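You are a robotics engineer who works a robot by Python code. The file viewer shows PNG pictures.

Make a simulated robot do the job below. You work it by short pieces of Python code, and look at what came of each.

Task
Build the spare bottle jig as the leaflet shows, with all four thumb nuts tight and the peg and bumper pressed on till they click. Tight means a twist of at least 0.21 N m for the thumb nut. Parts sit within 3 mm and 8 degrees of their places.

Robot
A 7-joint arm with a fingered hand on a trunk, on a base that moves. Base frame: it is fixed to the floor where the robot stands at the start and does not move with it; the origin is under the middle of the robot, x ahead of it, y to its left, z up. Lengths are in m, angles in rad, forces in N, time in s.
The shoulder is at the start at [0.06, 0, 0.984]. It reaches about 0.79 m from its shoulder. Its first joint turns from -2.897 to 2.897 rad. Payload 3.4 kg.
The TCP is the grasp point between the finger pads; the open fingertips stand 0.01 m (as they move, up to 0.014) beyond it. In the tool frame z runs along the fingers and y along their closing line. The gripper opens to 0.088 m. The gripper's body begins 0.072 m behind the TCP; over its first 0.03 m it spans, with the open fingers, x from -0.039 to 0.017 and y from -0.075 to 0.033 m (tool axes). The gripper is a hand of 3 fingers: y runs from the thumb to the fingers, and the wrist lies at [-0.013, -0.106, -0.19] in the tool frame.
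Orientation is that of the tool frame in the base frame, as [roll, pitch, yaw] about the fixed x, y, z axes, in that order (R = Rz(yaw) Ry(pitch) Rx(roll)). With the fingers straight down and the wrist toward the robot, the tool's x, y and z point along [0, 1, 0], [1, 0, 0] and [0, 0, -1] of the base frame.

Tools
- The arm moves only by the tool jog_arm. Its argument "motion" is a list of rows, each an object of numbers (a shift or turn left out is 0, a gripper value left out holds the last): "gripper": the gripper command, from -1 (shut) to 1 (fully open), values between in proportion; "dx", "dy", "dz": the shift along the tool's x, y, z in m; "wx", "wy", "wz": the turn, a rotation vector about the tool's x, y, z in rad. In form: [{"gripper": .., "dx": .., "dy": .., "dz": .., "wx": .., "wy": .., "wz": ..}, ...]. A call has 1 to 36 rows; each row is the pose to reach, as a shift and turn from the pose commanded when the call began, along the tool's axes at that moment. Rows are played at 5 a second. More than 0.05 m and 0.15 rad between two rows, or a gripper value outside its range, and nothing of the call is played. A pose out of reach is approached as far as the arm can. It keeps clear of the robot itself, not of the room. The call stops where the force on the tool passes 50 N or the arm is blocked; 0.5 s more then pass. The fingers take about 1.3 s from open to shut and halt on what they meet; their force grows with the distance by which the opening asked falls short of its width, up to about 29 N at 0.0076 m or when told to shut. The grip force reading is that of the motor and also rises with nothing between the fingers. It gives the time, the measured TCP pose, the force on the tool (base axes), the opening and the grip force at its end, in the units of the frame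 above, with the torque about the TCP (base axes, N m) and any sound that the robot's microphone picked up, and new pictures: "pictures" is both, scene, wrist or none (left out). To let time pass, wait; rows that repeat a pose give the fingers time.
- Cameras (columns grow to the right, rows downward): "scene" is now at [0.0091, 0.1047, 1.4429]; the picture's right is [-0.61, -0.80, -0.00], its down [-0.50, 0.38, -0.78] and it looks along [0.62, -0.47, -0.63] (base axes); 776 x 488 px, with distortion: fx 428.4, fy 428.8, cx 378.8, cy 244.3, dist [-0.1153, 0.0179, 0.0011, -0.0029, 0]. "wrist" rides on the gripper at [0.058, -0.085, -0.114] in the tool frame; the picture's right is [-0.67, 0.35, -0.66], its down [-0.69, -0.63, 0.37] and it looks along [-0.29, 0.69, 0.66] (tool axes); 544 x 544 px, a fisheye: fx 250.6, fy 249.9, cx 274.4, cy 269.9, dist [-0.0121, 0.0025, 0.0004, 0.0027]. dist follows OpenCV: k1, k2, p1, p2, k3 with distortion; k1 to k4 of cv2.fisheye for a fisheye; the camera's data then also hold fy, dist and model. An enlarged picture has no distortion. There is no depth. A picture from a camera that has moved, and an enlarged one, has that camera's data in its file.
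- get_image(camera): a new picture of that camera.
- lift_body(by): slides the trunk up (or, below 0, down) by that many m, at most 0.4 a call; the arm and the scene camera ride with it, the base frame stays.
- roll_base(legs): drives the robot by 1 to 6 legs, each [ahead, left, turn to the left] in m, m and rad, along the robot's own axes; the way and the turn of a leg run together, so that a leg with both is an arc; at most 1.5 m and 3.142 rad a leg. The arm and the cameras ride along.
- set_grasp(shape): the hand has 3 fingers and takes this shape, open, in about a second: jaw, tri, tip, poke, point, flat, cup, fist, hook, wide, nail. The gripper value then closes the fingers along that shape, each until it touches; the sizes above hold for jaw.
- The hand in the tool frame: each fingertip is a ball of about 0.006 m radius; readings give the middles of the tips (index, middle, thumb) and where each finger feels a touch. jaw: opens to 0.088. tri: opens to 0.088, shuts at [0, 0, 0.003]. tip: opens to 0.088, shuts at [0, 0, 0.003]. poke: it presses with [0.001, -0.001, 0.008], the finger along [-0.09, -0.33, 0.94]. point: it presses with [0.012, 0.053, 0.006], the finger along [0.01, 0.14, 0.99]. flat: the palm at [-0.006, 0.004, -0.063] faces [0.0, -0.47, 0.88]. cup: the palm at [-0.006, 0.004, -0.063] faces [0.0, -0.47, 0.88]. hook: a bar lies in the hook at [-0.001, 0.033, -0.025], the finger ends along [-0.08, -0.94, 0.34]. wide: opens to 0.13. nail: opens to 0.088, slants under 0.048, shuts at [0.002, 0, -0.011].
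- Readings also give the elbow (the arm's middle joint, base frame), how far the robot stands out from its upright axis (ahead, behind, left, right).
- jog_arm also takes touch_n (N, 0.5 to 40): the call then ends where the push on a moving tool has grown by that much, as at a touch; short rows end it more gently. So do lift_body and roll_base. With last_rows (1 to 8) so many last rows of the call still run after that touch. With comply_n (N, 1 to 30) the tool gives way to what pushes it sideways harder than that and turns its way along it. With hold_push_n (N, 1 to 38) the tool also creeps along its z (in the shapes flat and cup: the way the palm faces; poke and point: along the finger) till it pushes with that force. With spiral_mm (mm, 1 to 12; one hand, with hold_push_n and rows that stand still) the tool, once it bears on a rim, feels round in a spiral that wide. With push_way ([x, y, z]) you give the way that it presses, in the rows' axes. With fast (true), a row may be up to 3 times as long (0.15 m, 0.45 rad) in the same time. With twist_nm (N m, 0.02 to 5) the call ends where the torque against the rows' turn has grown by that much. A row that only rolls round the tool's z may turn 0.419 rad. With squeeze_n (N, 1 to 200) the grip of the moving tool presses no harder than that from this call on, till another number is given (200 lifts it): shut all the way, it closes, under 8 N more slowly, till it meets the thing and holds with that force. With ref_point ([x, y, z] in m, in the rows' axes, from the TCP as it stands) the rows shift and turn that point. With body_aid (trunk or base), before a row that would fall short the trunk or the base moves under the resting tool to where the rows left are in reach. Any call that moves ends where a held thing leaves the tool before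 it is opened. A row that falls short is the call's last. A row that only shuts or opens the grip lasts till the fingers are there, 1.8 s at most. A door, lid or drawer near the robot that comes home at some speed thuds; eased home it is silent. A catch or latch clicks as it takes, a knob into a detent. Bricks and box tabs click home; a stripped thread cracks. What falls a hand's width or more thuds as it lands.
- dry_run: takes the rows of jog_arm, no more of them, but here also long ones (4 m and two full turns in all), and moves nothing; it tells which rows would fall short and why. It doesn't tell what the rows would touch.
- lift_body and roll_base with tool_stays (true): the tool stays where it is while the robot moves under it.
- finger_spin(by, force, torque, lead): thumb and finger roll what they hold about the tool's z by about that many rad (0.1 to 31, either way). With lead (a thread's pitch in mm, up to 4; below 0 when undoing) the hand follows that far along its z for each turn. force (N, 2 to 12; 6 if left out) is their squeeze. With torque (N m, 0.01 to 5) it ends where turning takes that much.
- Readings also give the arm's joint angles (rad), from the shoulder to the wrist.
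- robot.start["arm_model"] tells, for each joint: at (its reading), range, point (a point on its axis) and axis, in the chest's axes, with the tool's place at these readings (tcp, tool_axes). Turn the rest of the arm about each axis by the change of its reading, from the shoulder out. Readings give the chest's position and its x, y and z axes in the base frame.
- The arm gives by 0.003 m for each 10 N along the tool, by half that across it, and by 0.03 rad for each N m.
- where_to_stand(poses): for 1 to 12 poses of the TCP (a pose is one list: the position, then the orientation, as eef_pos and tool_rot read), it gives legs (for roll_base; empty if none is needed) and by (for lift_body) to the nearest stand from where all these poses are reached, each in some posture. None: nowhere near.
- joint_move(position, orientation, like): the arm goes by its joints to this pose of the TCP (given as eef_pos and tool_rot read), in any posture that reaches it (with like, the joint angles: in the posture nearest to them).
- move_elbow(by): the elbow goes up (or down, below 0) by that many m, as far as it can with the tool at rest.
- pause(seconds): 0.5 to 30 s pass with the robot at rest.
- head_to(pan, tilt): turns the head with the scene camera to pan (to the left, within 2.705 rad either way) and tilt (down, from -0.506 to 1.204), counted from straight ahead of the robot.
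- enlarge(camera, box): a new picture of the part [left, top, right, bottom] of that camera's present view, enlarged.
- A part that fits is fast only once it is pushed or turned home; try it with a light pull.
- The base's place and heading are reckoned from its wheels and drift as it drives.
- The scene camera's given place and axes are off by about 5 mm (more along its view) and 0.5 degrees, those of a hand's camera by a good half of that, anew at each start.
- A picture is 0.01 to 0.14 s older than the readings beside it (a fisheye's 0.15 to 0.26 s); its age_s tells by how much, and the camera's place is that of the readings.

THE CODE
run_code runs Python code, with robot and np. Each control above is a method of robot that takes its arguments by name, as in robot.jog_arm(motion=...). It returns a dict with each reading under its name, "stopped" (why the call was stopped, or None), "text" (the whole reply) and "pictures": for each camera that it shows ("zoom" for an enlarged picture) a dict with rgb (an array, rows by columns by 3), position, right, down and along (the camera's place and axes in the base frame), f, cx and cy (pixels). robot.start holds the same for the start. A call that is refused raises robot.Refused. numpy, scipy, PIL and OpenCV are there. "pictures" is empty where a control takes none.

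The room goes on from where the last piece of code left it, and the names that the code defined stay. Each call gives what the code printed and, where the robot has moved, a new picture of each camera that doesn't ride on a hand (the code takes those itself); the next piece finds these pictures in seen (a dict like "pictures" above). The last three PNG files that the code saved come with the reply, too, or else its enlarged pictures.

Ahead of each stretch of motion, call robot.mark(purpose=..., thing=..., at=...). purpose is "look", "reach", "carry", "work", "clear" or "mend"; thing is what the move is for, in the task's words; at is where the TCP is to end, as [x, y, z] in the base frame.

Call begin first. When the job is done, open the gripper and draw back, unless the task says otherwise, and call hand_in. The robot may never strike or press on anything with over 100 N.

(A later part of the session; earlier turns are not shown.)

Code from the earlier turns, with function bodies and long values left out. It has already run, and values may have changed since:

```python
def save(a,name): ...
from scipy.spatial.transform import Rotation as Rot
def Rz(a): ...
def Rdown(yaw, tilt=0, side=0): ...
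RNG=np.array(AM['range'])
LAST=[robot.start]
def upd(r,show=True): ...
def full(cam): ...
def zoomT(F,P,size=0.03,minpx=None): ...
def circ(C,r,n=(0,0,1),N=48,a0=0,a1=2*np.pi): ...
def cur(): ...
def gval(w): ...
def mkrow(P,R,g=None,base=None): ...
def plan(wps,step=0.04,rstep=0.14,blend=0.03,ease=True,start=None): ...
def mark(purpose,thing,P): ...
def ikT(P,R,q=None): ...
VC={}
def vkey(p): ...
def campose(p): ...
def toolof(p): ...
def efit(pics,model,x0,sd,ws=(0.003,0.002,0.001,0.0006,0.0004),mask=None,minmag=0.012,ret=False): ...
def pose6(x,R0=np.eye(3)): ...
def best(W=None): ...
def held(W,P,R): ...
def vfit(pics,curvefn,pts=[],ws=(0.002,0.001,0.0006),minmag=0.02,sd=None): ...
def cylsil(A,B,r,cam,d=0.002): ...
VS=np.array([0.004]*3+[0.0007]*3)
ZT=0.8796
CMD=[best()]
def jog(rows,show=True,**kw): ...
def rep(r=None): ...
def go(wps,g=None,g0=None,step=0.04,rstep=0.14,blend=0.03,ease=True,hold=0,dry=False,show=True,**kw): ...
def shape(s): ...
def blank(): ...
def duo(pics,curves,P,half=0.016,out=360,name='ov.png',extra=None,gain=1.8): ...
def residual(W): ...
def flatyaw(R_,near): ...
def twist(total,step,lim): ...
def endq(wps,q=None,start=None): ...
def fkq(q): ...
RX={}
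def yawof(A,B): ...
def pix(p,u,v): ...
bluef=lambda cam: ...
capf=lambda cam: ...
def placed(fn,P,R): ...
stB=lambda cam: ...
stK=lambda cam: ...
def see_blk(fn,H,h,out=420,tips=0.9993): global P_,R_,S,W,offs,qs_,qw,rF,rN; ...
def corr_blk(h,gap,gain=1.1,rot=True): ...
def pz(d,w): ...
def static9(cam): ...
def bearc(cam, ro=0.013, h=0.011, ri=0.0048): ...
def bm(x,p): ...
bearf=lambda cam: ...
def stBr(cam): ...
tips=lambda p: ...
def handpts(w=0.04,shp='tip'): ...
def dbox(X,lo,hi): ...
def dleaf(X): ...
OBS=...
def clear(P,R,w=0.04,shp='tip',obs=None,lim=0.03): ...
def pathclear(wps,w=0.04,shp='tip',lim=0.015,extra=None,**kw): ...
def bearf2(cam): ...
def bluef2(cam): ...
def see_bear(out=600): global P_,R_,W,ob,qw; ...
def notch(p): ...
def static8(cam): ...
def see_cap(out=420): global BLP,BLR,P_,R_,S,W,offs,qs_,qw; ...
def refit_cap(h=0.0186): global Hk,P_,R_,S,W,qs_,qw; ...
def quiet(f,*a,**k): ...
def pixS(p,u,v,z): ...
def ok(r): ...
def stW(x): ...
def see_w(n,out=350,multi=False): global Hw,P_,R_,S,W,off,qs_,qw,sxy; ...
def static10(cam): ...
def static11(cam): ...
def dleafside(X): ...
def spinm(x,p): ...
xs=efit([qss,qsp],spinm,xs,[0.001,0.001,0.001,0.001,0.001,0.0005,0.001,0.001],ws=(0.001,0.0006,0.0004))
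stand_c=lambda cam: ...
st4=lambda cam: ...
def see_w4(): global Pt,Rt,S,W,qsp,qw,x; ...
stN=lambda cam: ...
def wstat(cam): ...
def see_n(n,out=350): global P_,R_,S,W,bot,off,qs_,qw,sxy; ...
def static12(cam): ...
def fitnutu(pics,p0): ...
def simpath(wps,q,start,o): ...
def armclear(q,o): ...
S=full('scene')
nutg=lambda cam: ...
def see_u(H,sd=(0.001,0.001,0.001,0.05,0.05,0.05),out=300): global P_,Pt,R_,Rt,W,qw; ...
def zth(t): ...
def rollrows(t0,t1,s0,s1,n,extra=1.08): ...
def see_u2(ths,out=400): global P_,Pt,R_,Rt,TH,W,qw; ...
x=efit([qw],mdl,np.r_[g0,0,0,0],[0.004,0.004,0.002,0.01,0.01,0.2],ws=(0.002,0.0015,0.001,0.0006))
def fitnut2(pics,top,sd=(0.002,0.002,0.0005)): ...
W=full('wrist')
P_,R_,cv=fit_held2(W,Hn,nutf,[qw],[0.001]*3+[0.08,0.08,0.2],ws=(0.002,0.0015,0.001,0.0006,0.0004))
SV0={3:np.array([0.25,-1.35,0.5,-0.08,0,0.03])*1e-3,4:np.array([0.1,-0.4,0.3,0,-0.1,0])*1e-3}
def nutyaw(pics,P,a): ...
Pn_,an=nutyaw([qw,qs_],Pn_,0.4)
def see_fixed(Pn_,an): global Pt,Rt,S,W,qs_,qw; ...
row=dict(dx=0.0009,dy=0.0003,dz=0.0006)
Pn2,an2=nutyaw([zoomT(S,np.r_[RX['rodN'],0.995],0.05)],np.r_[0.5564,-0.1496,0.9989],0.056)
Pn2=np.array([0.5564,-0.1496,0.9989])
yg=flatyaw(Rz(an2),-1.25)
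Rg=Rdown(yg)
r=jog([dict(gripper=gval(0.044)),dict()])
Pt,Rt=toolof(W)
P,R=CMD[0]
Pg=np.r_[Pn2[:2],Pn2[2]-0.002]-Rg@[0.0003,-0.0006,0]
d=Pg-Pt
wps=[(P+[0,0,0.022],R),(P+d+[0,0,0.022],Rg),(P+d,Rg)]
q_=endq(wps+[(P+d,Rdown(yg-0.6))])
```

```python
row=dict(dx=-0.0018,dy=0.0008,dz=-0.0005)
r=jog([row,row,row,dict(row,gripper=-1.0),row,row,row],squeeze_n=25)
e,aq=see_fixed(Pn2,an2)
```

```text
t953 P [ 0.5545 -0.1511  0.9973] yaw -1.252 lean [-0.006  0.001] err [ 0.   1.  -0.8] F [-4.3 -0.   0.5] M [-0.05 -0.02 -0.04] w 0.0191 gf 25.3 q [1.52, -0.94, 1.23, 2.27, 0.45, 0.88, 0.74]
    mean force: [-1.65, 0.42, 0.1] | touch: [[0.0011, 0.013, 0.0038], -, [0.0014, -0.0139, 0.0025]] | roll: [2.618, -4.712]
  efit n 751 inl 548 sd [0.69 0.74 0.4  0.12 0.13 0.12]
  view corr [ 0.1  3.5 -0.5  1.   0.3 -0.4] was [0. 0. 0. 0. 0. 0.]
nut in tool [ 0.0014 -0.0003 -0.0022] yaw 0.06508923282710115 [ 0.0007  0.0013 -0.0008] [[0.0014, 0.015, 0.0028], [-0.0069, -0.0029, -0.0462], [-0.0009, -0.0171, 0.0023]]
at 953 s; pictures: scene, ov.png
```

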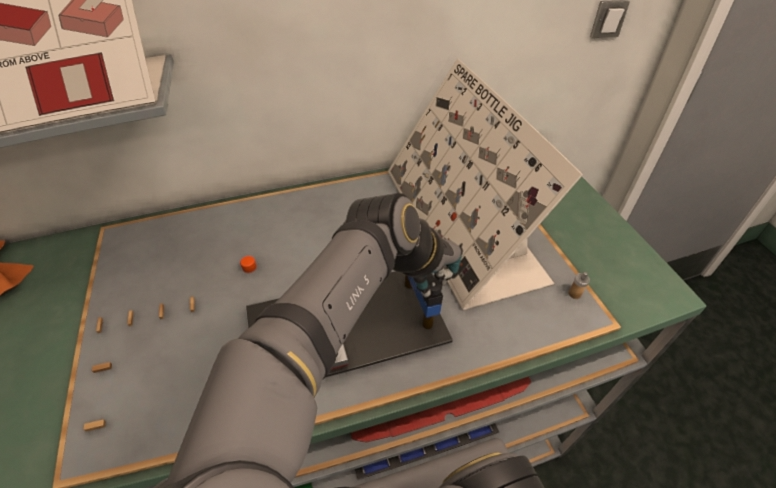

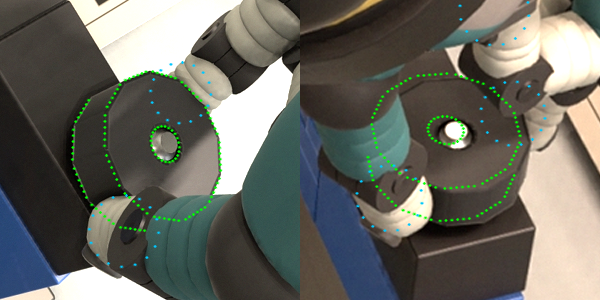

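```python
r=jog([dict(dx=0.0011)]*3)
r=twist(0.6,0.04,0.3)
print(r['wrist_torque'],r['wrist_force'])
r=upd(robot.pause(seconds=0.5),False);print(r['wrist_torque'],r['wrist_force'])
e,aq=see_fixed(Pn2,an2)
```

```text
t954 P [ 0.5545 -0.1511  0.9973] yaw -1.252 lean [-0.006  0.001] err [-1.   0.3 -0.5] F [-4.1 -0.1 -0.9] M [-0.02 -0.   -0.02] w 0.0191 gf 24.9 q [1.52, -0.94, 1.23, 2.27, 0.45, 0.88, 0.74]
    mean force: [-4.51, 0.84, 0.06] | touch: [[0.0014, 0.0131, 0.0031], -, [0.0007, -0.0142, 0.0026]] | roll: [2.618, -4.712]
t958 STOP: stopped in row 11: the torque grew by the amount asked; the commanded pose is now the meas P [ 0.5529 -0.1507  0.9961] yaw -1.648 lean [-0.007 -0.001] err [0. 0. 0.] F [-3.5  1.5  0.4] M [0.  0.  0.3] w 0.0184 gf 25.1 q [1.7, -1.08, 1.32, 2.11, 0.47, 1.16, 1.06]
    touch: [[-0.0003, 0.0121, 0.0036], -, [0.0042, -0.0143, 0.0022]] | roll: [2.094, -4.538]
[0.0, 0.0, 0.3] [-3.0, 2.3, 0.4]
[-0.01, 0.0, 0.31] [-2.0, 1.5, -0.6]
  efit n 754 inl 477 sd [0.67 0.71 0.49 0.12 0.12 0.11]
  view corr [ 0.9 -0.9  0.2 -0.2 -0.2 -0. ] was [0. 0. 0. 0. 0. 0.]
nut in tool [ 0.0021 -0.0007 -0.0021] yaw 0.04745187889564985 [0.0007 0.0004 0.0008] [[0.0003, 0.0137, 0.0031], [-0.0067, -0.0026, -0.0491], [0.0044, -0.0168, 0.0023]]
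at 958 s; pictures: scene, ov.png
```

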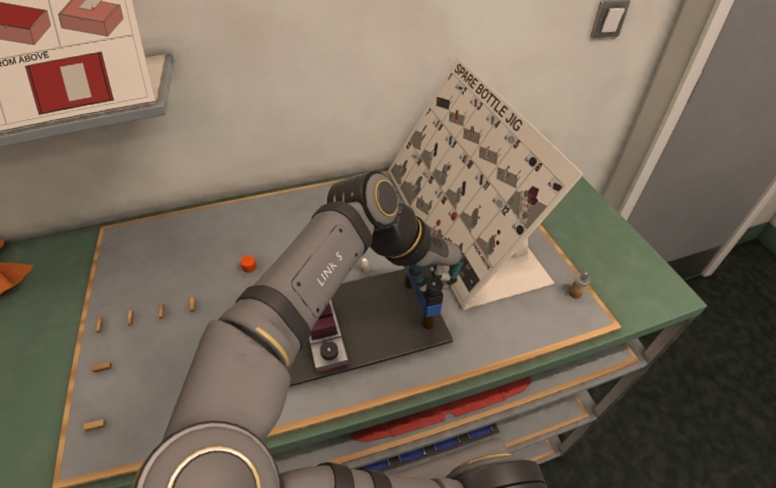

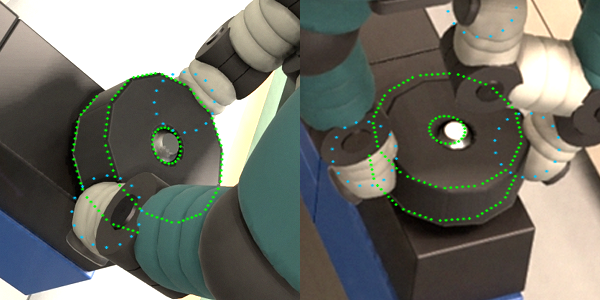

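```python
OBS['blue']=lambda X:np.minimum(dbox(X,[0.541,-0.162,0.938],[0.663,-0.137,0.9835]),np.minimum(dbox(X,[0.5425,-0.1635,0.98],[0.5705,-0.1355,0.9995]),dbox(X,[0.6325,-0.1635,0.98],[0.6605,-0.1355,0.9995])))
OBS['crad']=lambda X:np.minimum(dbox(X,[0.52,0.0,0.888],[0.684,0.041,0.922]),dbox(X,[0.572,0.004,0.888],[0.632,0.037,0.936]))
OBS['peg']=lambda X:dbox(X,[0.705,-0.095,0.87],[0.725,-0.075,0.915])
def Rins(rho):
    z=np.array([0,-1.,0]);y=np.array([np.cos(rho),0,-np.sin(rho)]);return np.stack([np.cross(y,z),y,z],1)
def simfull(wps,q,start,w=0.03,shp='jaw',blend=0.02,every=4,o=np.zeros(3)):
    poses=plan(wps,0.02,0.07,blend,False,start=start);worst={};Q=[];we=0
    for i,(P,R) in enumerate(poses):
        q,e=ikT(P+o,R,q);Q.append(q);we=max(we,e)
        for n,(d,part) in clear(P,R,w,shp,lim=0.03).items():
            if n not in worst or d<worst[n][0]: worst[n]=(d,part,i)
        d=armclear(q,o)[0]
        if 'arm' not in worst or d*1000<worst['arm'][0]: worst['arm']=(round(d*1000),'',i)
        if every and (i%every==0 or i==len(poses)-1): print('  ',i,P.round(3),q.round(2),round(e,4),(fkq(q)[2][3]-o).round(2))
    Q=np.array(Q);print('err',round(we,4),'margin',np.minimum(Q-RNG[:,0],RNG[:,1]-Q).min(0).round(2),worst);return q
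P,R=CMD[0];qn0=np.array(LAST[0]['joint angles'])
Rs=Rdown(0.1);Psp=np.array([0.5409,-0.4389,0.9248])-Rs@[-0.001,-0.0005,0]
w1=[(P+[0,0,0.035],R),(np.array([0.535,-0.21,1.035]),Rdown(-0.9)),(np.array([0.495,-0.30,1.02]),Rdown(0.0)),(np.array([0.51,-0.42,0.99]),Rs),(Psp+[0,0,0.055],Rs),(Psp,Rs)]
qa=simfull(w1,qn0,CMD[0],0.044,every=6)
Ri=Rins(0.65);Pi=np.array([0.6015,-0.088,0.9634])
w2=[(Psp+[0,0,0.06],Rs),(np.array([0.495,-0.39,1.0]),Rdown(0.4)),(np.array([0.50,-0.27,1.05]),Rdown(0.5)),(np.array([0.60,-0.12,1.07]),Rdown(0.3,0,-0.3)),(np.array([0.63,-0.075,1.03]),Rins(0.65)@Rot.from_rotvec([0,0.5,0]).as_matrix()),(Pi+[0,0.002,0.03],Ri),(Pi,Ri),(Pi-[0,0.04,0],Ri)]
qb=simfull(w2,qa,(Psp,Rs),0.026,every=5);blank()
```

```text
0 [ 0.554 -0.151  1.015] [ 1.7  -1.06  1.27  2.08  0.44  1.2   1.04] 0.0 [0.3  0.14 1.19]
   6 [ 0.545 -0.179  1.033] [ 1.55 -0.9   1.1   2.23  0.39  0.94  0.68] 0.0 [0.26 0.12 1.23]
   12 [ 0.534 -0.212  1.034] [ 1.32 -0.67  0.8   2.36  0.37  0.68  0.18] 0.0 [0.22 0.06 1.27]
   18 [ 0.516 -0.253  1.028] [ 1.01 -0.44  0.3   2.39  0.48  0.59 -0.55] 0.0 [ 0.2  -0.01  1.3 ]
   24 [ 0.498 -0.294  1.021] [ 0.87 -0.23 -0.08  2.25  0.68  0.8  -1.29] 0.0 [ 0.22 -0.06  1.32]
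   30 [ 0.507 -0.396  0.996] [ 0.94  0.21 -0.2   1.86  0.8   0.98 -1.63] 0.0 [ 0.28 -0.15  1.3 ]
   36 [ 0.541 -0.438  0.925] [ 0.96  0.51 -0.16  1.68  0.9   0.91 -1.75] 0.0 [ 0.32 -0.21  1.26]
err 0.0 margin [1.16 0.4  1.3  0.17 1.96 0.79 1.25] {'blue': (11, 'thumb', 0), 'rodN': (20, 'thumb', 0), 'arm': (112, '', 36), 'leaf': (21, 'index', 26), 'spin': (8, 'thumb', 36)}
   0 [ 0.541 -0.438  0.944] [ 0.95  0.48 -0.17  1.66  0.87  0.95 -1.7 ] 0.0 [ 0.32 -0.21  1.27]
   5 [ 0.51  -0.405  0.995] [ 0.98  0.33 -0.18  1.7   0.78  1.16 -1.79] 0.0 [ 0.3  -0.18  1.29]
   10 [ 0.498 -0.325  1.027] [ 0.92  0.06 -0.14  1.93  0.71  1.21 -1.79] 0.0 [ 0.26 -0.12  1.31]
   15 [ 0.522 -0.237  1.054] [ 0.81 -0.23 -0.01  2.14  0.68  1.07 -1.58] 0.0 [ 0.22 -0.06  1.32]
   20 [ 0.576 -0.156  1.065] [ 0.74 -0.39  0.31  2.23  0.61  0.75 -1.17] 0.0 [ 0.19 -0.03  1.31]
   25 [ 0.606 -0.111  1.062] [ 0.94 -0.4   0.81  2.13  0.24  0.67 -0.68] 0.0 [ 0.21 -0.    1.3 ]
   30 [ 0.617 -0.095  1.048] [ 1.38 -0.4   1.42  1.97 -0.13  0.82 -0.37] 0.0001 [0.25 0.02 1.3 ]
   35 [ 0.627 -0.079  1.033] [ 1.72 -0.65  1.8   1.78 -0.16  1.01 -0.38] 0.0 [0.29 0.08 1.26]
   40 [ 0.615 -0.081  1.011] [ 1.59 -0.82  1.8   1.94 -0.3   0.88 -0.33] 0.0 [0.27 0.12 1.23]
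   45 [ 0.602 -0.094  0.969] [ 1.49 -1.03  1.85  2.13 -0.38  0.66 -0.21] 0.0 [0.25 0.15 1.18]
   47 [ 0.602 -0.128  0.963] [ 1.53 -1.05  1.83  2.2  -0.4   0.55 -0.2 ] 0.0 [0.26 0.15 1.18]
err 0.0002 margin [1.11 0.42 0.71 0.33 1.99 0.79 1.15] {'spin': (8, 'thumb', 0), 'arm': (56, '', 46), 'leaf': (27, 'body', 10), 'crad': (0, 'body', 45), 'blue': (0, 'index', 47), 'rodN': (24, 'thumb', 47), 'rodF': (26, 'index', 47)}
at 958 s; pictures: n.png
```

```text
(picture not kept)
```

```python
P,R=CMD[0]
mark('clear','thumb nut',P+[0,0,0.04])
r=jog([dict(gripper=gval(0.044)),dict()],squeeze_n=14)
ok(go([(P+[0,0,0.03],R),(np.array([0.585,-0.15,1.045]),Rdown(-1.1))],blend=0.012))
shape('jaw')
Rs=Rdown(0.15);Psp=np.array([0.5409,-0.4389,0.9248])-Rs@[-0.001,-0.0005,0]
w1=[(np.array([0.59,-0.16,1.045]),Rdown(-0.2)),(np.array([0.50,-0.25,1.03]),Rdown(0.55)),(np.array([0.495,-0.39,1.0]),Rdown(0.3)),(Psp+[-0.01,0.005,0.06],Rs),(Psp+[0,0,0.028],Rs)]
qa=simfull(w1,np.array(LAST[0]['joint angles']),CMD[0],0.05,every=0)
mark('reach','spindle',Psp)
ok(go(w1,g=gval(0.044),blend=0.02,hold=4))
W=full('wrist');S=full('scene');VC[vkey(W)]=np.zeros(6);qsp=zoomT(W,np.r_[xs[:2],0.915],0.08)
vfit([qsp],lambda cam:spinm(xs,qsp),ws=(0.004,0.003,0.002,0.001,0.0006),sd=VS*0.35)
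Pt,Rt=toolof(W);print(Rt.T@(xs[:3]-Pt),Rt[:,2],residual(W),best()[0]-Pt,LAST[0]['fingertips'])
duo([qsp],lambda p:spinm(xs,p),np.r_[xs[:2],0.92],0.035,out=400,extra=tips)
```

```text
t960 P [ 0.554  -0.1505  0.9968] yaw -1.658 lean [-0.005 -0.   ] err [1.  0.1 0.3] F [-0.5  0.2 -0.1] M [ 0.01 -0.04 -0.01] w 0.043 gf 0.0 q [1.71, -1.08, 1.32, 2.11, 0.47, 1.17, 1.07]
    mean force: [-0.64, 0.59, 0.11] | roll: [2.094, -4.538]
t962 P [ 0.5858 -0.1494  1.0456] yaw -1.111 lean [ 0.001 -0.002] err [1.1 0.5 0.1] F [-0.5  0.2 -0.6] M [-0.01 -0.01  0.  ] w 0.0432 gf 0.0 q [1.55, -0.84, 1.17, 2.12, 0.41, 0.92, 0.61]
    roll: [1.92, -4.014]
err 0.0 margin [1.35 0.66 1.43 0.3  2.03 0.84 1.2 ] {'arm': (114, '', 35), 'leaf': (24, 'index', 27), 'spin': (22, 'thumb', 35)}
t967 P [ 0.5374 -0.4404  0.9538] yaw 0.151 lean [-0.001  0.004] err [-3.7 -2.2  0.7] F [-0.1  0.7 -1.3] M [-0.01 -0.04 -0.01] w 0.0443 gf 0.1 q [1.0, 0.48, -0.14, 1.62, 0.83, 1.0, -1.7]
    mean force: [0.36, -0.2, 0.16] | roll: [0.873, -1.396]
  efit n 155 inl 129 sd [0.93 0.96 1.29 0.18 0.18 0.23]
  view corr [ 0.5  3.6 -0.5  0.6 -0.1  0.1] was [0. 0. 0. 0. 0. 0.]
[-0.      0.0039  0.0295] [ 0.0017  0.0003 -1.    ] [-0.0038 -0.0013  0.0015] [ 0.0006 -0.0005 -0.0009] [[0.0054, 0.0279, 0.0036], [-0.0086, 0.0277, 0.0031], [0.0, -0.0293, 0.0025]]
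at 967 s; pictures: scene, ov.png
```

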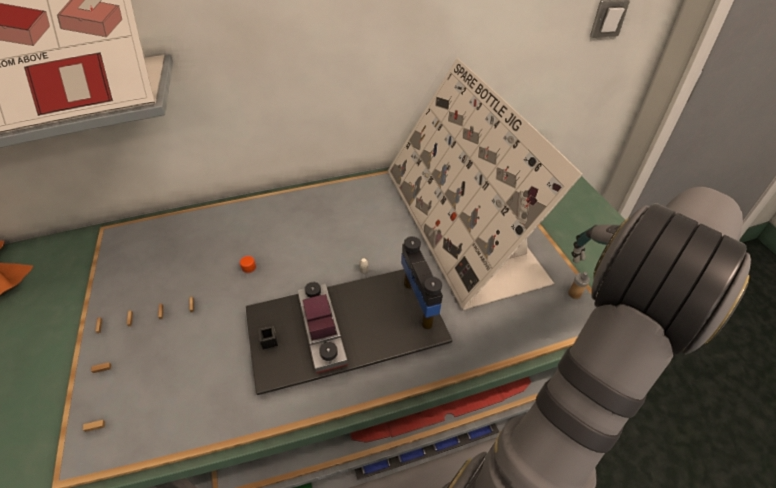

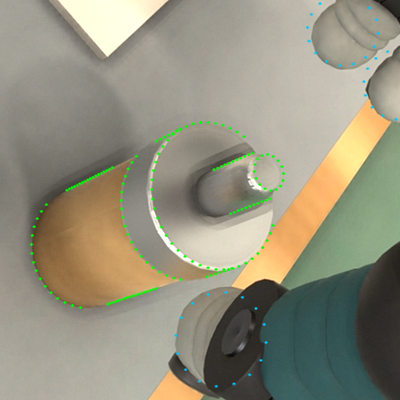

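```python
P,R=CMD[0];Pd=xs[:3]-Rt@[-0.001,-0.0004,-0.0006];d=Pd-Pt+0.5*residual(W)*[1,1,0]
r=go([(P+d*[1,1,0.35],R),(P+d,R)],step=0.005,blend=0.003,ease=False,hold=3,touch_n=4)
def see_s0():
    global W,qsp,Pt,Rt
    W=full('wrist');VC[vkey(W)]=np.zeros(6);qsp=zoomT(W,np.r_[xs[:2],0.915],0.08)
    vfit([qsp],lambda cam:spinm(xs,qsp),ws=(0.003,0.002,0.001,0.0006),sd=VS*0.35)
    Pt,Rt=toolof(W);print(Rt.T@(xs[:3]-Pt),Rt[:,2],residual(W),best()[0]-Pt,LAST[0]['fingertips'])
    duo([qsp],lambda p:spinm(xs,p),np.r_[xs[:2],0.915],0.04,out=400,extra=tips)
see_s0()
```

```text
t969 P [ 0.5418 -0.4377  0.9209] yaw 0.151 lean [-0.001  0.004] err [-0.7 -0.3 -2.1] F [0.8 0.7 0.1] M [-0.05 -0.02  0.01] w 0.0443 gf 0.1 q [1.0, 0.54, -0.11, 1.64, 0.87, 0.93, -1.76]
    mean force: [-0.31, 0.14, -0.15] | roll: [3.491, -1.571]
  efit n 157 inl 127 sd [1.01 1.04 1.3  0.17 0.17 0.22]
  view corr [ 0.6  0.4 -0.   0.2 -0.2 -0.1] was [0. 0. 0. 0. 0. 0.]
[-0.0008 -0.002  -0.0033] [ 0.0016  0.005  -1.    ] [-0.0001 -0.0005 -0.0006] [-0.0004  0.0003 -0.0009] [[0.0054, 0.0279, 0.0036], [-0.0086, 0.0277, 0.0031], [0.0, -0.0293, 0.0025]]
at 969 s; pictures: scene, ov.png
```

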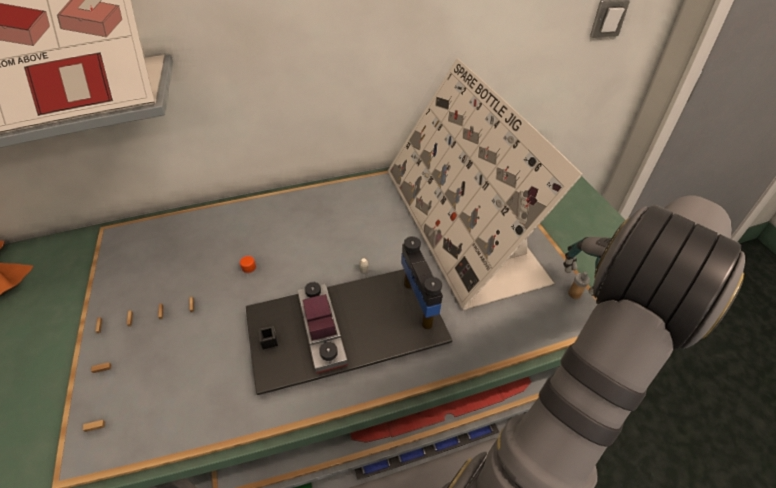

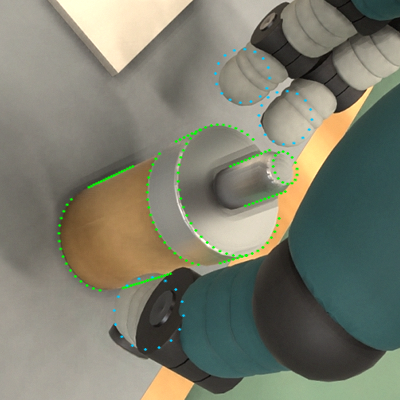

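```python
import inspect
print(xs)
see_s0()
```

```text
[ 0.5409 -0.4389  0.9248  0.0127  0.0099  0.004   0.0151  0.0119]
  efit n 156 inl 126 sd [1.01 1.04 1.3  0.17 0.17 0.22]
  view corr [ 0.6  0.4 -0.   0.2 -0.2 -0.1] was [0. 0. 0. 0. 0. 0.]
[-0.0008 -0.002  -0.0033] [ 0.0015  0.005  -1.    ] [-0.0001 -0.0005 -0.0006] [-0.0004  0.0003 -0.0008] [[0.0054, 0.0279, 0.0036], [-0.0086, 0.0277, 0.0031], [0.0, -0.0293, 0.0025]]
at 969 s; pictures: ov.png
```

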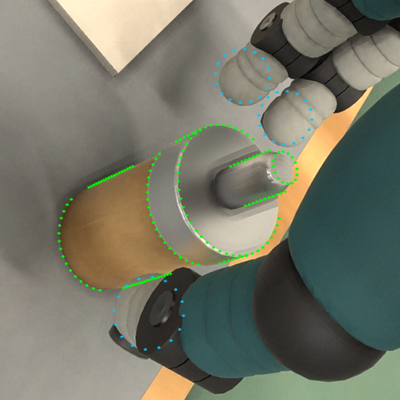

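View /workdir/runs/start0/l3.png

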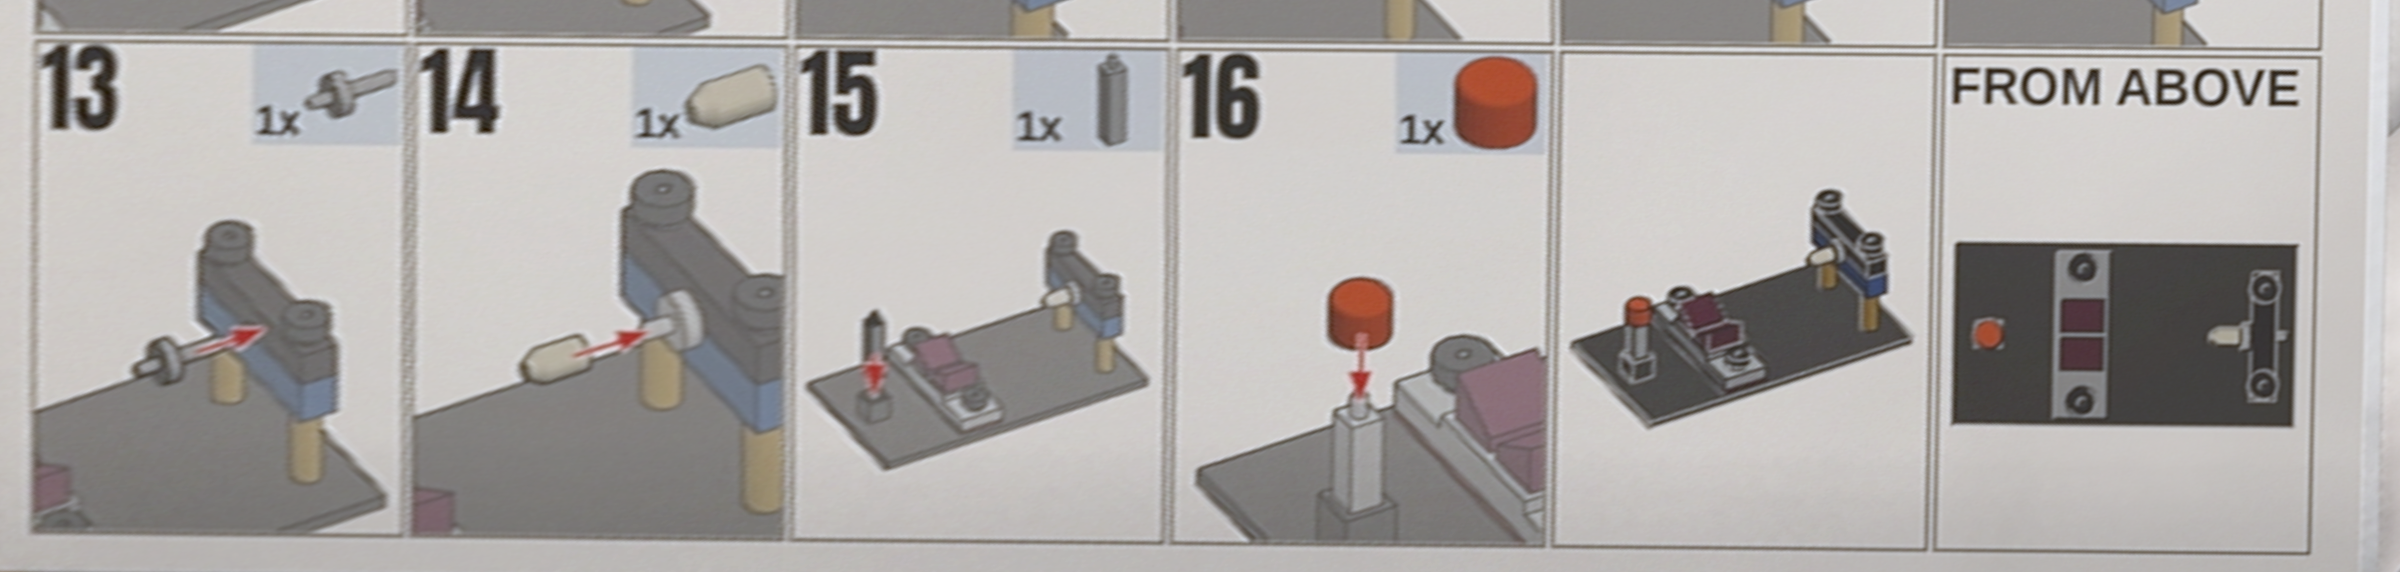

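```python
P,R=CMD[0]
Psp=P+R@np.array([0.0002,-0.0015,-0.0026]);Rs=R.copy()
mark('reach','spindle',Psp)
rows=[mkrow(P+(Psp-P)*k,R,g=gval(w),base=CMD[0]) for k,w in ((0.6,0.040),(1,0.036),(1,0.033))]
r=ok(jog(rows,squeeze_n=14))
r=ok(jog([dict(gripper=-1.0)]*2,squeeze_n=14))
see_s0()
```

```text
t971 P [ 0.5414 -0.4389  0.9249] yaw 0.149 lean [-0.001  0.004] err [ 0.  -0.9 -0.5] F [-0.1 -0.3 -0.2] M [ 0.   -0.02  0.02] w 0.0305 gf 0.1 q [1.0, 0.53, -0.12, 1.65, 0.87, 0.94, -1.76]
    roll: [3.491, -1.571]
t972 P [ 0.5414 -0.4389  0.9246] yaw 0.149 lean [-0.001  0.004] err [ 0.  -0.8 -0.6] F [-0.2 -0.4 -0.5] M [ 0.01 -0.03  0.  ] w 0.0174 gf 13.6 q [1.0, 0.53, -0.12, 1.65, 0.87, 0.94, -1.76]
    mean force: [0.06, 0.02, 0.15] | touch: [[0.0057, 0.0123, 0.0043], [-0.0082, 0.0113, 0.0021], [-0.0006, -0.0129, 0.0016]] | roll: [3.491, -1.571]
  efit n 142 inl 109 sd [0.99 1.02 1.3  0.17 0.17 0.23]
  view corr [ 0.3  2.5 -0.9  0.4 -0.1  0.1] was [0. 0. 0. 0. 0. 0.]
[-0.0017  0.0001  0.0001] [ 0.0011  0.0026 -1.    ] [-0.0008  0.0003  0.0004] [ 0.0008 -0.0011 -0.0009] [[0.006, 0.0153, 0.0036], [-0.01, 0.0145, 0.0024], [0.0001, -0.0158, 0.0019]]
at 972 s; pictures: scene, ov.png
```

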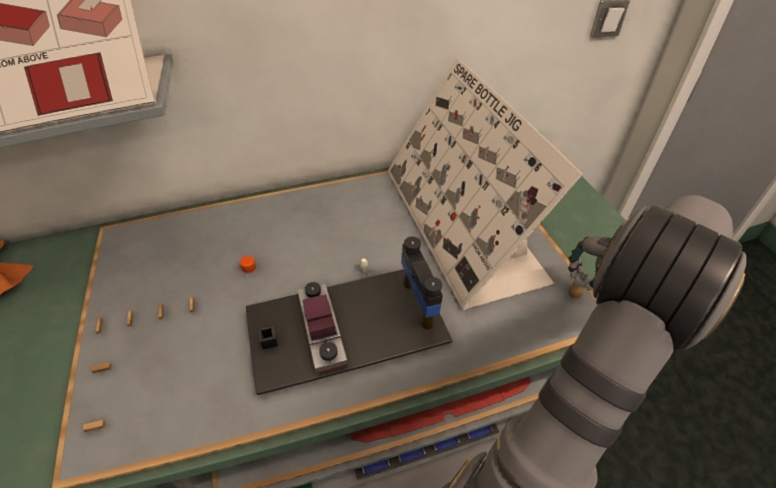

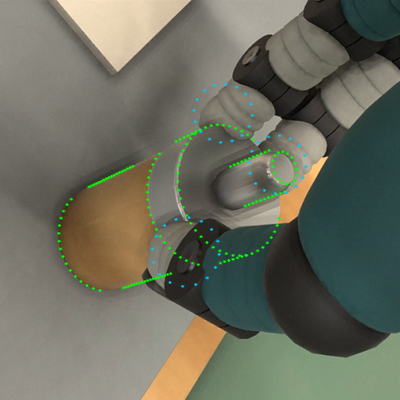

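```python
P,R=CMD[0]
mark('carry','spindle',[0.6015,-0.088,0.9634])
r=ok(go([(P+[0,0,0.012],R)],step=0.004,ease=False,blend=0.001))
W=full('wrist');S=full('scene')
q1=zoomT(W,np.r_[xs[:2],0.92],0.07);q2=zoomT(S,np.r_[xs[:2],0.915],0.08)
duo([q1,q2],None,np.r_[xs[:2],0.92],0.04,out=480)
```

```text
t973 P [ 0.5392 -0.4386  0.9368] yaw 0.151 lean [-0.001  0.004] err [-1.3 -0.5 -0.1] F [ 0.9  0.1 -0.4] M [-0.04 -0.02 -0.03] w 0.0172 gf 13.6 q [1.0, 0.51, -0.12, 1.64, 0.85, 0.96, -1.74]
    touch: [[0.0057, 0.0121, 0.0043], [-0.0072, 0.0105, 0.0025], [0.0001, -0.0129, 0.0019]] | roll: [0.873, -1.396]
at 973 s; pictures: scene, ov.png
```

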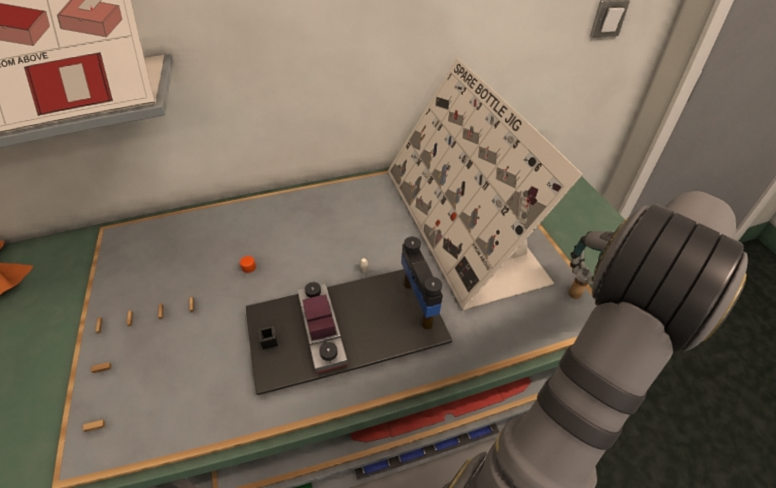

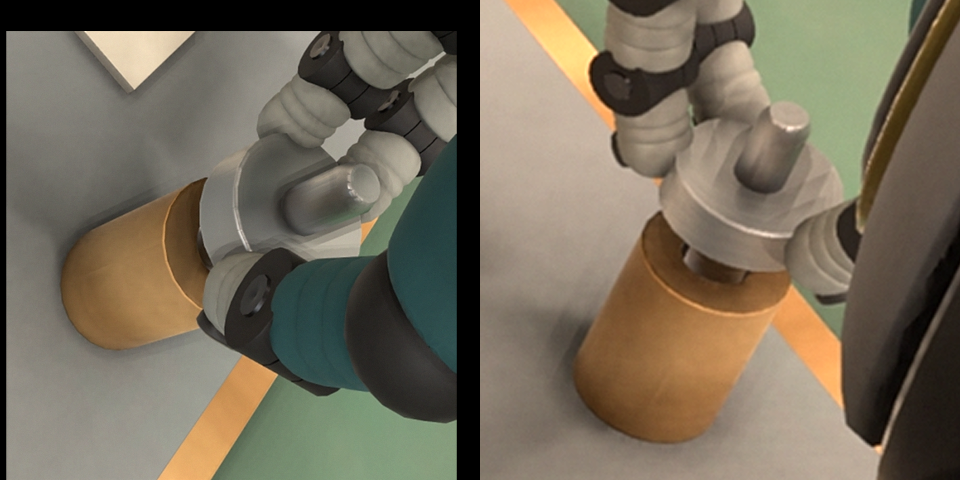

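```python
P,R=CMD[0]
r=ok(go([(P+[0.0008,0,0.008],R),(P+[0.001,0,0.028],R),(P+[0.001,0.001,0.048],R)],step=0.008,ease=False,blend=0.001))
W=full('wrist');S=full('scene')
q1=zoomT(W,np.r_[xs[:2],0.95],0.11);q2=zoomT(S,np.r_[xs[:2],0.945],0.13)
duo([q1,q2],None,np.r_[xs[:2],0.95],0.06,out=560)
```

```text
t975 P [ 0.5399 -0.4363  0.9841] yaw 0.149 lean [-0.001  0.004] err [-1.8  0.7 -1.1] F [-0.   0.5 -0.6] M [-0.02  0.01  0.03] w 0.018 gf 13.9 q [0.98, 0.43, -0.14, 1.59, 0.79, 1.05, -1.63]
    touch: [[0.004, 0.0112, 0.0034], [-0.0089, 0.0103, 0.0023], [0.0006, -0.0133, 0.0021]] | roll: [0.873, -1.222]
at 975 s; pictures: scene, ov.png
```

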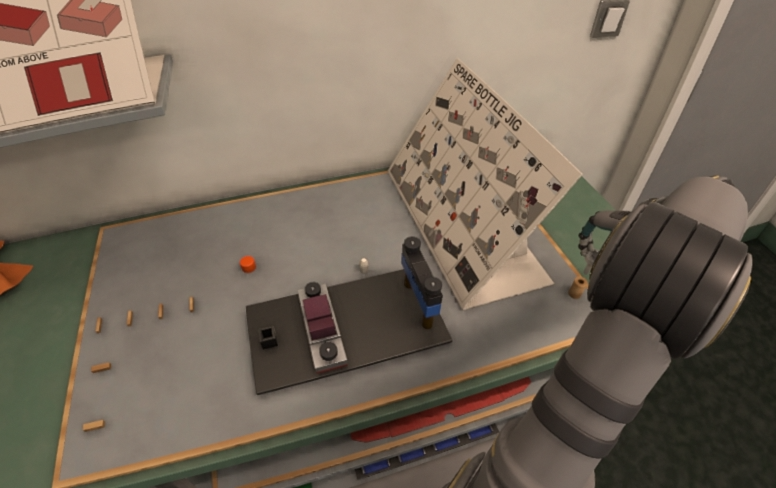

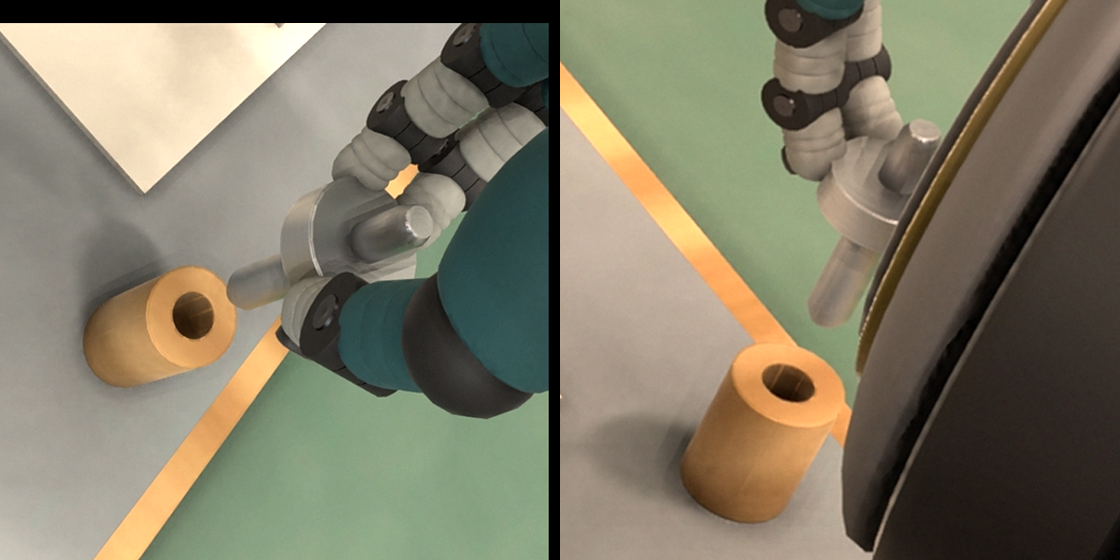

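```python
print(SV0)
def holdm(cam,a=xs[0],b=xs[1]):
    az=np.arctan2(cam[1]-b,cam[0]-a);rh=xs[7];zt=xs[2]-xs[4]
    return [circ([a,b,zt],rh,N=40),circ([a,b,ZT],rh,N=16,a0=az-1.2,a1=az+1.2),circ([a,b,zt],0.0053,N=20)]+cylsil([a,b,ZT+0.002],[a,b,zt-0.002],rh,cam,0.001)
VC[vkey(W)]=np.zeros(6)
duo([q1,q2],lambda p:holdm(campose(p)[1]),np.r_[xs[:2],0.91],0.035,out=480)
```

```text
    VC[vkey(S)]=SV0[STAND[0]].copy()
    quiet(viewfit,S,[CAPP-[0.02,0,0.02],[0.6,0.02,0.91]],static12,size=0.16,ws=(0.0015,0.001,0.0006),sd=VS*0.15)
    wloc(W,PV7,static10);Pt,Rt=toolof(W)
    X=quiet(nut_init,Pt+Rt@Hn[0],Rt@Hn[1],[qw,qs_])
    P_,R_,cv=fit_held2(W,(Rt.T@(X-Pt),Hn[1]),nutf,[qw,qs_],[0.0007]*3+[0.1,0.1,0.3],ws=(0.0015,0.001,0.0006,0.0004));bot=P_-0.0138*R_[:,2]
    sxy=np.array(RX[n])
    if bot[2]>0.999:
{3: array([ 0.0003, -0.0014,  0.0005, -0.0001,  0.    ,  0.    ]), 4: array([ 0.0001, -0.0004,  0.0003,  0.    , -0.0001,  0.    ])}
at 975 s; pictures: ov.png
```

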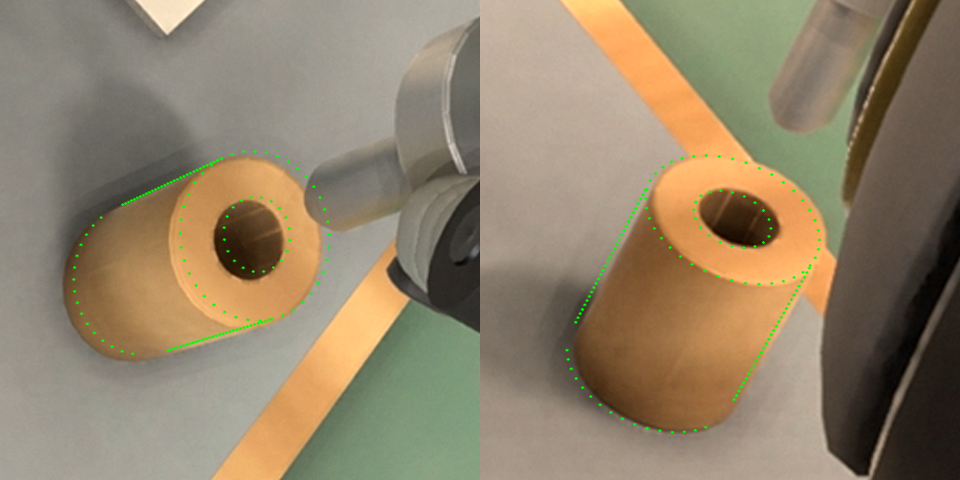

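```python
vfit([q1],holdm,ws=(0.002,0.001,0.0006),sd=VS*0.35);vfit([q2],holdm,ws=(0.002,0.001,0.0006),sd=VS*0.3)
SPN=dict(rs=0.0048,L=0.035,ch=0.001)
def spf(cam,rs=None,L=None,parts='all'):
    rs=rs or SPN['rs'];L=L or SPN['L'];ch=SPN['ch'];hc=0.0099;rc=0.0127;az=np.arctan2(cam[1],cam[0])
    sh=cylsil([0,0,-hc-0.010],[0,0,-hc-L+0.002],rs,cam,0.001)+[circ([0,0,-hc-L+ch*0.6],rs-ch*0.4,N=14,a0=az-1.2,a1=az+1.35)]
    st=cylsil([0,0,0.002],[0,0,0.0135],0.004,cam,0.001)+[circ([0,0,0.0151],0.003,N=16)]
    co=[circ([0,0,0],rc,N=24,a0=az-1.3,a1=az+1.3),circ([0,0,-hc],rc,N=24,a0=az-1.3,a1=az+1.3)]
    return sh+st+co
Pt,Rt=toolof(W);Hs=(np.array([-0.0017,0,0]),np.diag([1,-1,-1.]))
P0_=Pt+Rt@Hs[0];R0_=Rt@Hs[1]
def mdl(x,p):
    P,R=pose6(x,R0_);return [c@R.T+P for c in spf(R0_.T@(campose(p)[1]-P0_),x[6],x[7])]
x=efit([q1,q2],mdl,np.r_[P0_,0,0,0,0.0048,0.035],[0.001]*3+[0.05,0.05,1e-4,0.0005,0.002],ws=(0.002,0.0015,0.001,0.0006))
P_,R_=pose6(x,R0_);print(x,Rt.T@(P_-Pt),Rt.T@R_[:,2])
duo([q1,q2],lambda p:mdl(x,p),P_-[0,0,0.015],0.035,out=560)
```

```text
efit n 137 inl 130 sd [0.89 0.91 1.32 0.2  0.2  0.23]
  view corr [ 2.4  3.6 -0.5  0.4 -0.3  0.3] was [0. 0. 0. 0. 0. 0.]
  efit n 137 inl 133 sd [0.56 0.27 1.06 0.21 0.21 0.21]
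  view corr [-0. -1.  0. -0.  0.  0.] was [0. 0. 0. 0. 0. 0.]
Traceback (most recent call last):
  File "code311", line 13, in <module>
    x=efit([q1,q2],mdl,np.r_[P0_,0,0,0,0.0048,0.035],[0.001]*3+[0.05,0.05,1e-4,0.0005,0.002],ws=(0.002,0.0015,0.001,0.0006))
  File "code39", line 78, in efit
    r0=f(x);J=np.stack([(f(x+np.eye(len(x))[k]*1e-6)-r0)/1e-6 for k in range(len(x))],1)
  File "code39", line 74, in f
    e=[((np.concatenate(pr(x,p)[1])[idx]-t)*n).sum(1)/k*wt for p,idx,t,n,k,wt in data]
         ~~~~~~~~~~~~~~~~~~~~~~~~~~^^^^^
IndexError: index 140 is out of bounds for axis 0 with size 140
at 975 s; pictures: none, as the robot has not moved
```

```python
def silN(z0,z1,r,cam,N):
    D=np.hypot(cam[0],cam[1]);az=np.arctan2(cam[1],cam[0]);h=np.arccos(min(r/D,0.99))
    return [np.c_[np.tile([r*np.cos(az+k*h),r*np.sin(az+k*h)],(N,1)),np.linspace(z0,z1,N)] for k in(1,-1)]
def spf(cam,rs=None,L=None):
    rs=rs or SPN['rs'];L=L or SPN['L'];ch=SPN['ch'];hc=0.0099;rc=0.0127;az=np.arctan2(cam[1],cam[0])
    sh=silN(-hc-0.012,-hc-L+0.002,rs,cam,22)+[circ([0,0,-hc-L+ch*0.6],rs-ch*0.4,N=14,a0=az-1.2,a1=az+1.35)]
    st=silN(0.002,0.0135,0.004,cam,12)+[circ([0,0,0.0151],0.003,N=16)]
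    co=[circ([0,0,0],rc,N=24,a0=az-1.3,a1=az+1.3),circ([0,0,-hc],rc,N=24,a0=az-1.3,a1=az+1.3)]
    return sh+st+co
x=efit([q1,q2],mdl,np.r_[P0_,0,0,0,0.0048,0.035],[0.001]*3+[0.05,0.05,1e-4,0.0005,0.002],ws=(0.002,0.0015,0.001,0.0006))
P_,R_=pose6(x,R0_);print(x,Rt.T@(P_-Pt),Rt.T@R_[:,2])
duo([q1,q2],lambda p:mdl(x,p),P_-[0,0,0.015],0.035,out=560)
```

```text
efit n 282 inl 234 sd [0.11 0.1  0.19 3.97 4.4  0.1  0.05 0.34]
[ 0.5398 -0.4371  0.9836  0.0021  0.0154  0.      0.0045  0.0327] [-0.0021  0.0006  0.0012] [-0.0044  0.0149 -0.9999]
at 975 s; pictures: ov.png
```

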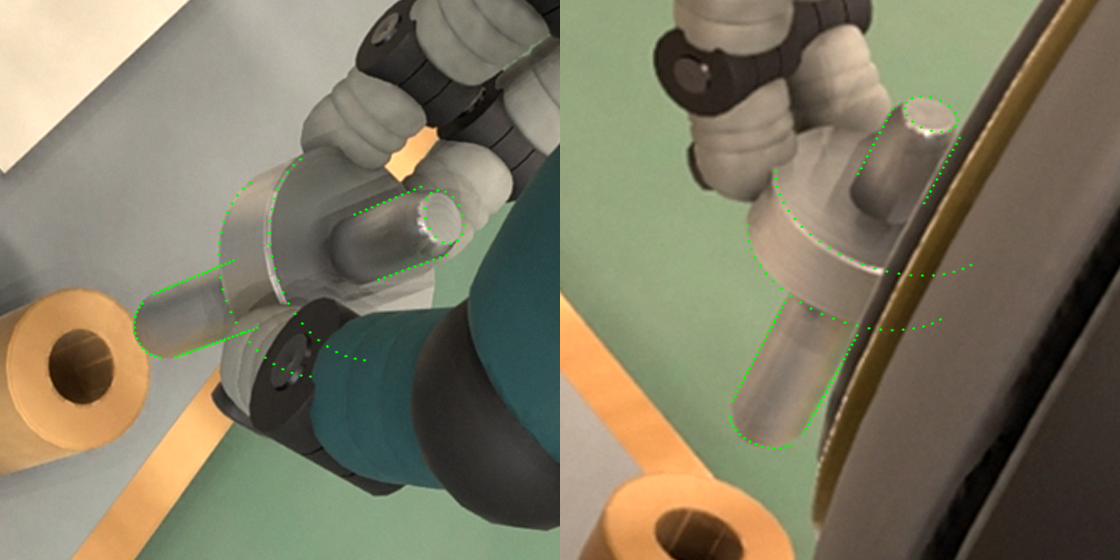

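```python
SPN.update(rs=0.0045,L=0.0327)
Hs=held(W,P_,R_);print(Hs)
print(LAST[0]['fingertips'])
qa=zoomT(W,P_,0.05)
r=upd(robot.pause(seconds=2.0),False);rep(r);print(r['fingertips'])
W2=full('wrist');VC[vkey(W2)]=VC[vkey(W)];qb=zoomT(W2,P_,0.05)
A=qa['rgb'].astype(float);B=qb['rgb'].astype(float)
save(np.concatenate([A*1.8,B*1.8,128+(B-A)*4],1),'ov.png')
```

```text
(array([-0.0021,  0.0006,  0.0012]), array([[ 1.    ,  0.    , -0.0044],
       [ 0.0001, -0.9999,  0.0149],
       [-0.0044, -0.0149, -0.9999]]))
[[0.005, 0.0141, 0.0023], [-0.01, 0.0145, 0.0024], [0.0003, -0.0174, 0.0021]]
t977 P [ 0.54   -0.4363  0.984 ] yaw 0.151 lean [-0.001  0.004] err [0. 0. 0.] F [ 0.2  1.3 -0.2] M [-0.01 -0.01  0.03] w 0.018 gf 13.9 q [0.98, 0.43, -0.14, 1.59, 0.79, 1.05, -1.63]
    mean force: [-0.13, 0.03, -0.68] | touch: [[0.0037, 0.0116, 0.0029], [-0.0075, 0.0106, 0.0036], [0.0004, -0.0134, 0.0022]]
[[0.005, 0.0141, 0.0023], [-0.01, 0.0145, 0.0024], [0.0003, -0.0174, 0.0021]]
at 977 s; pictures: scene, ov.png
```

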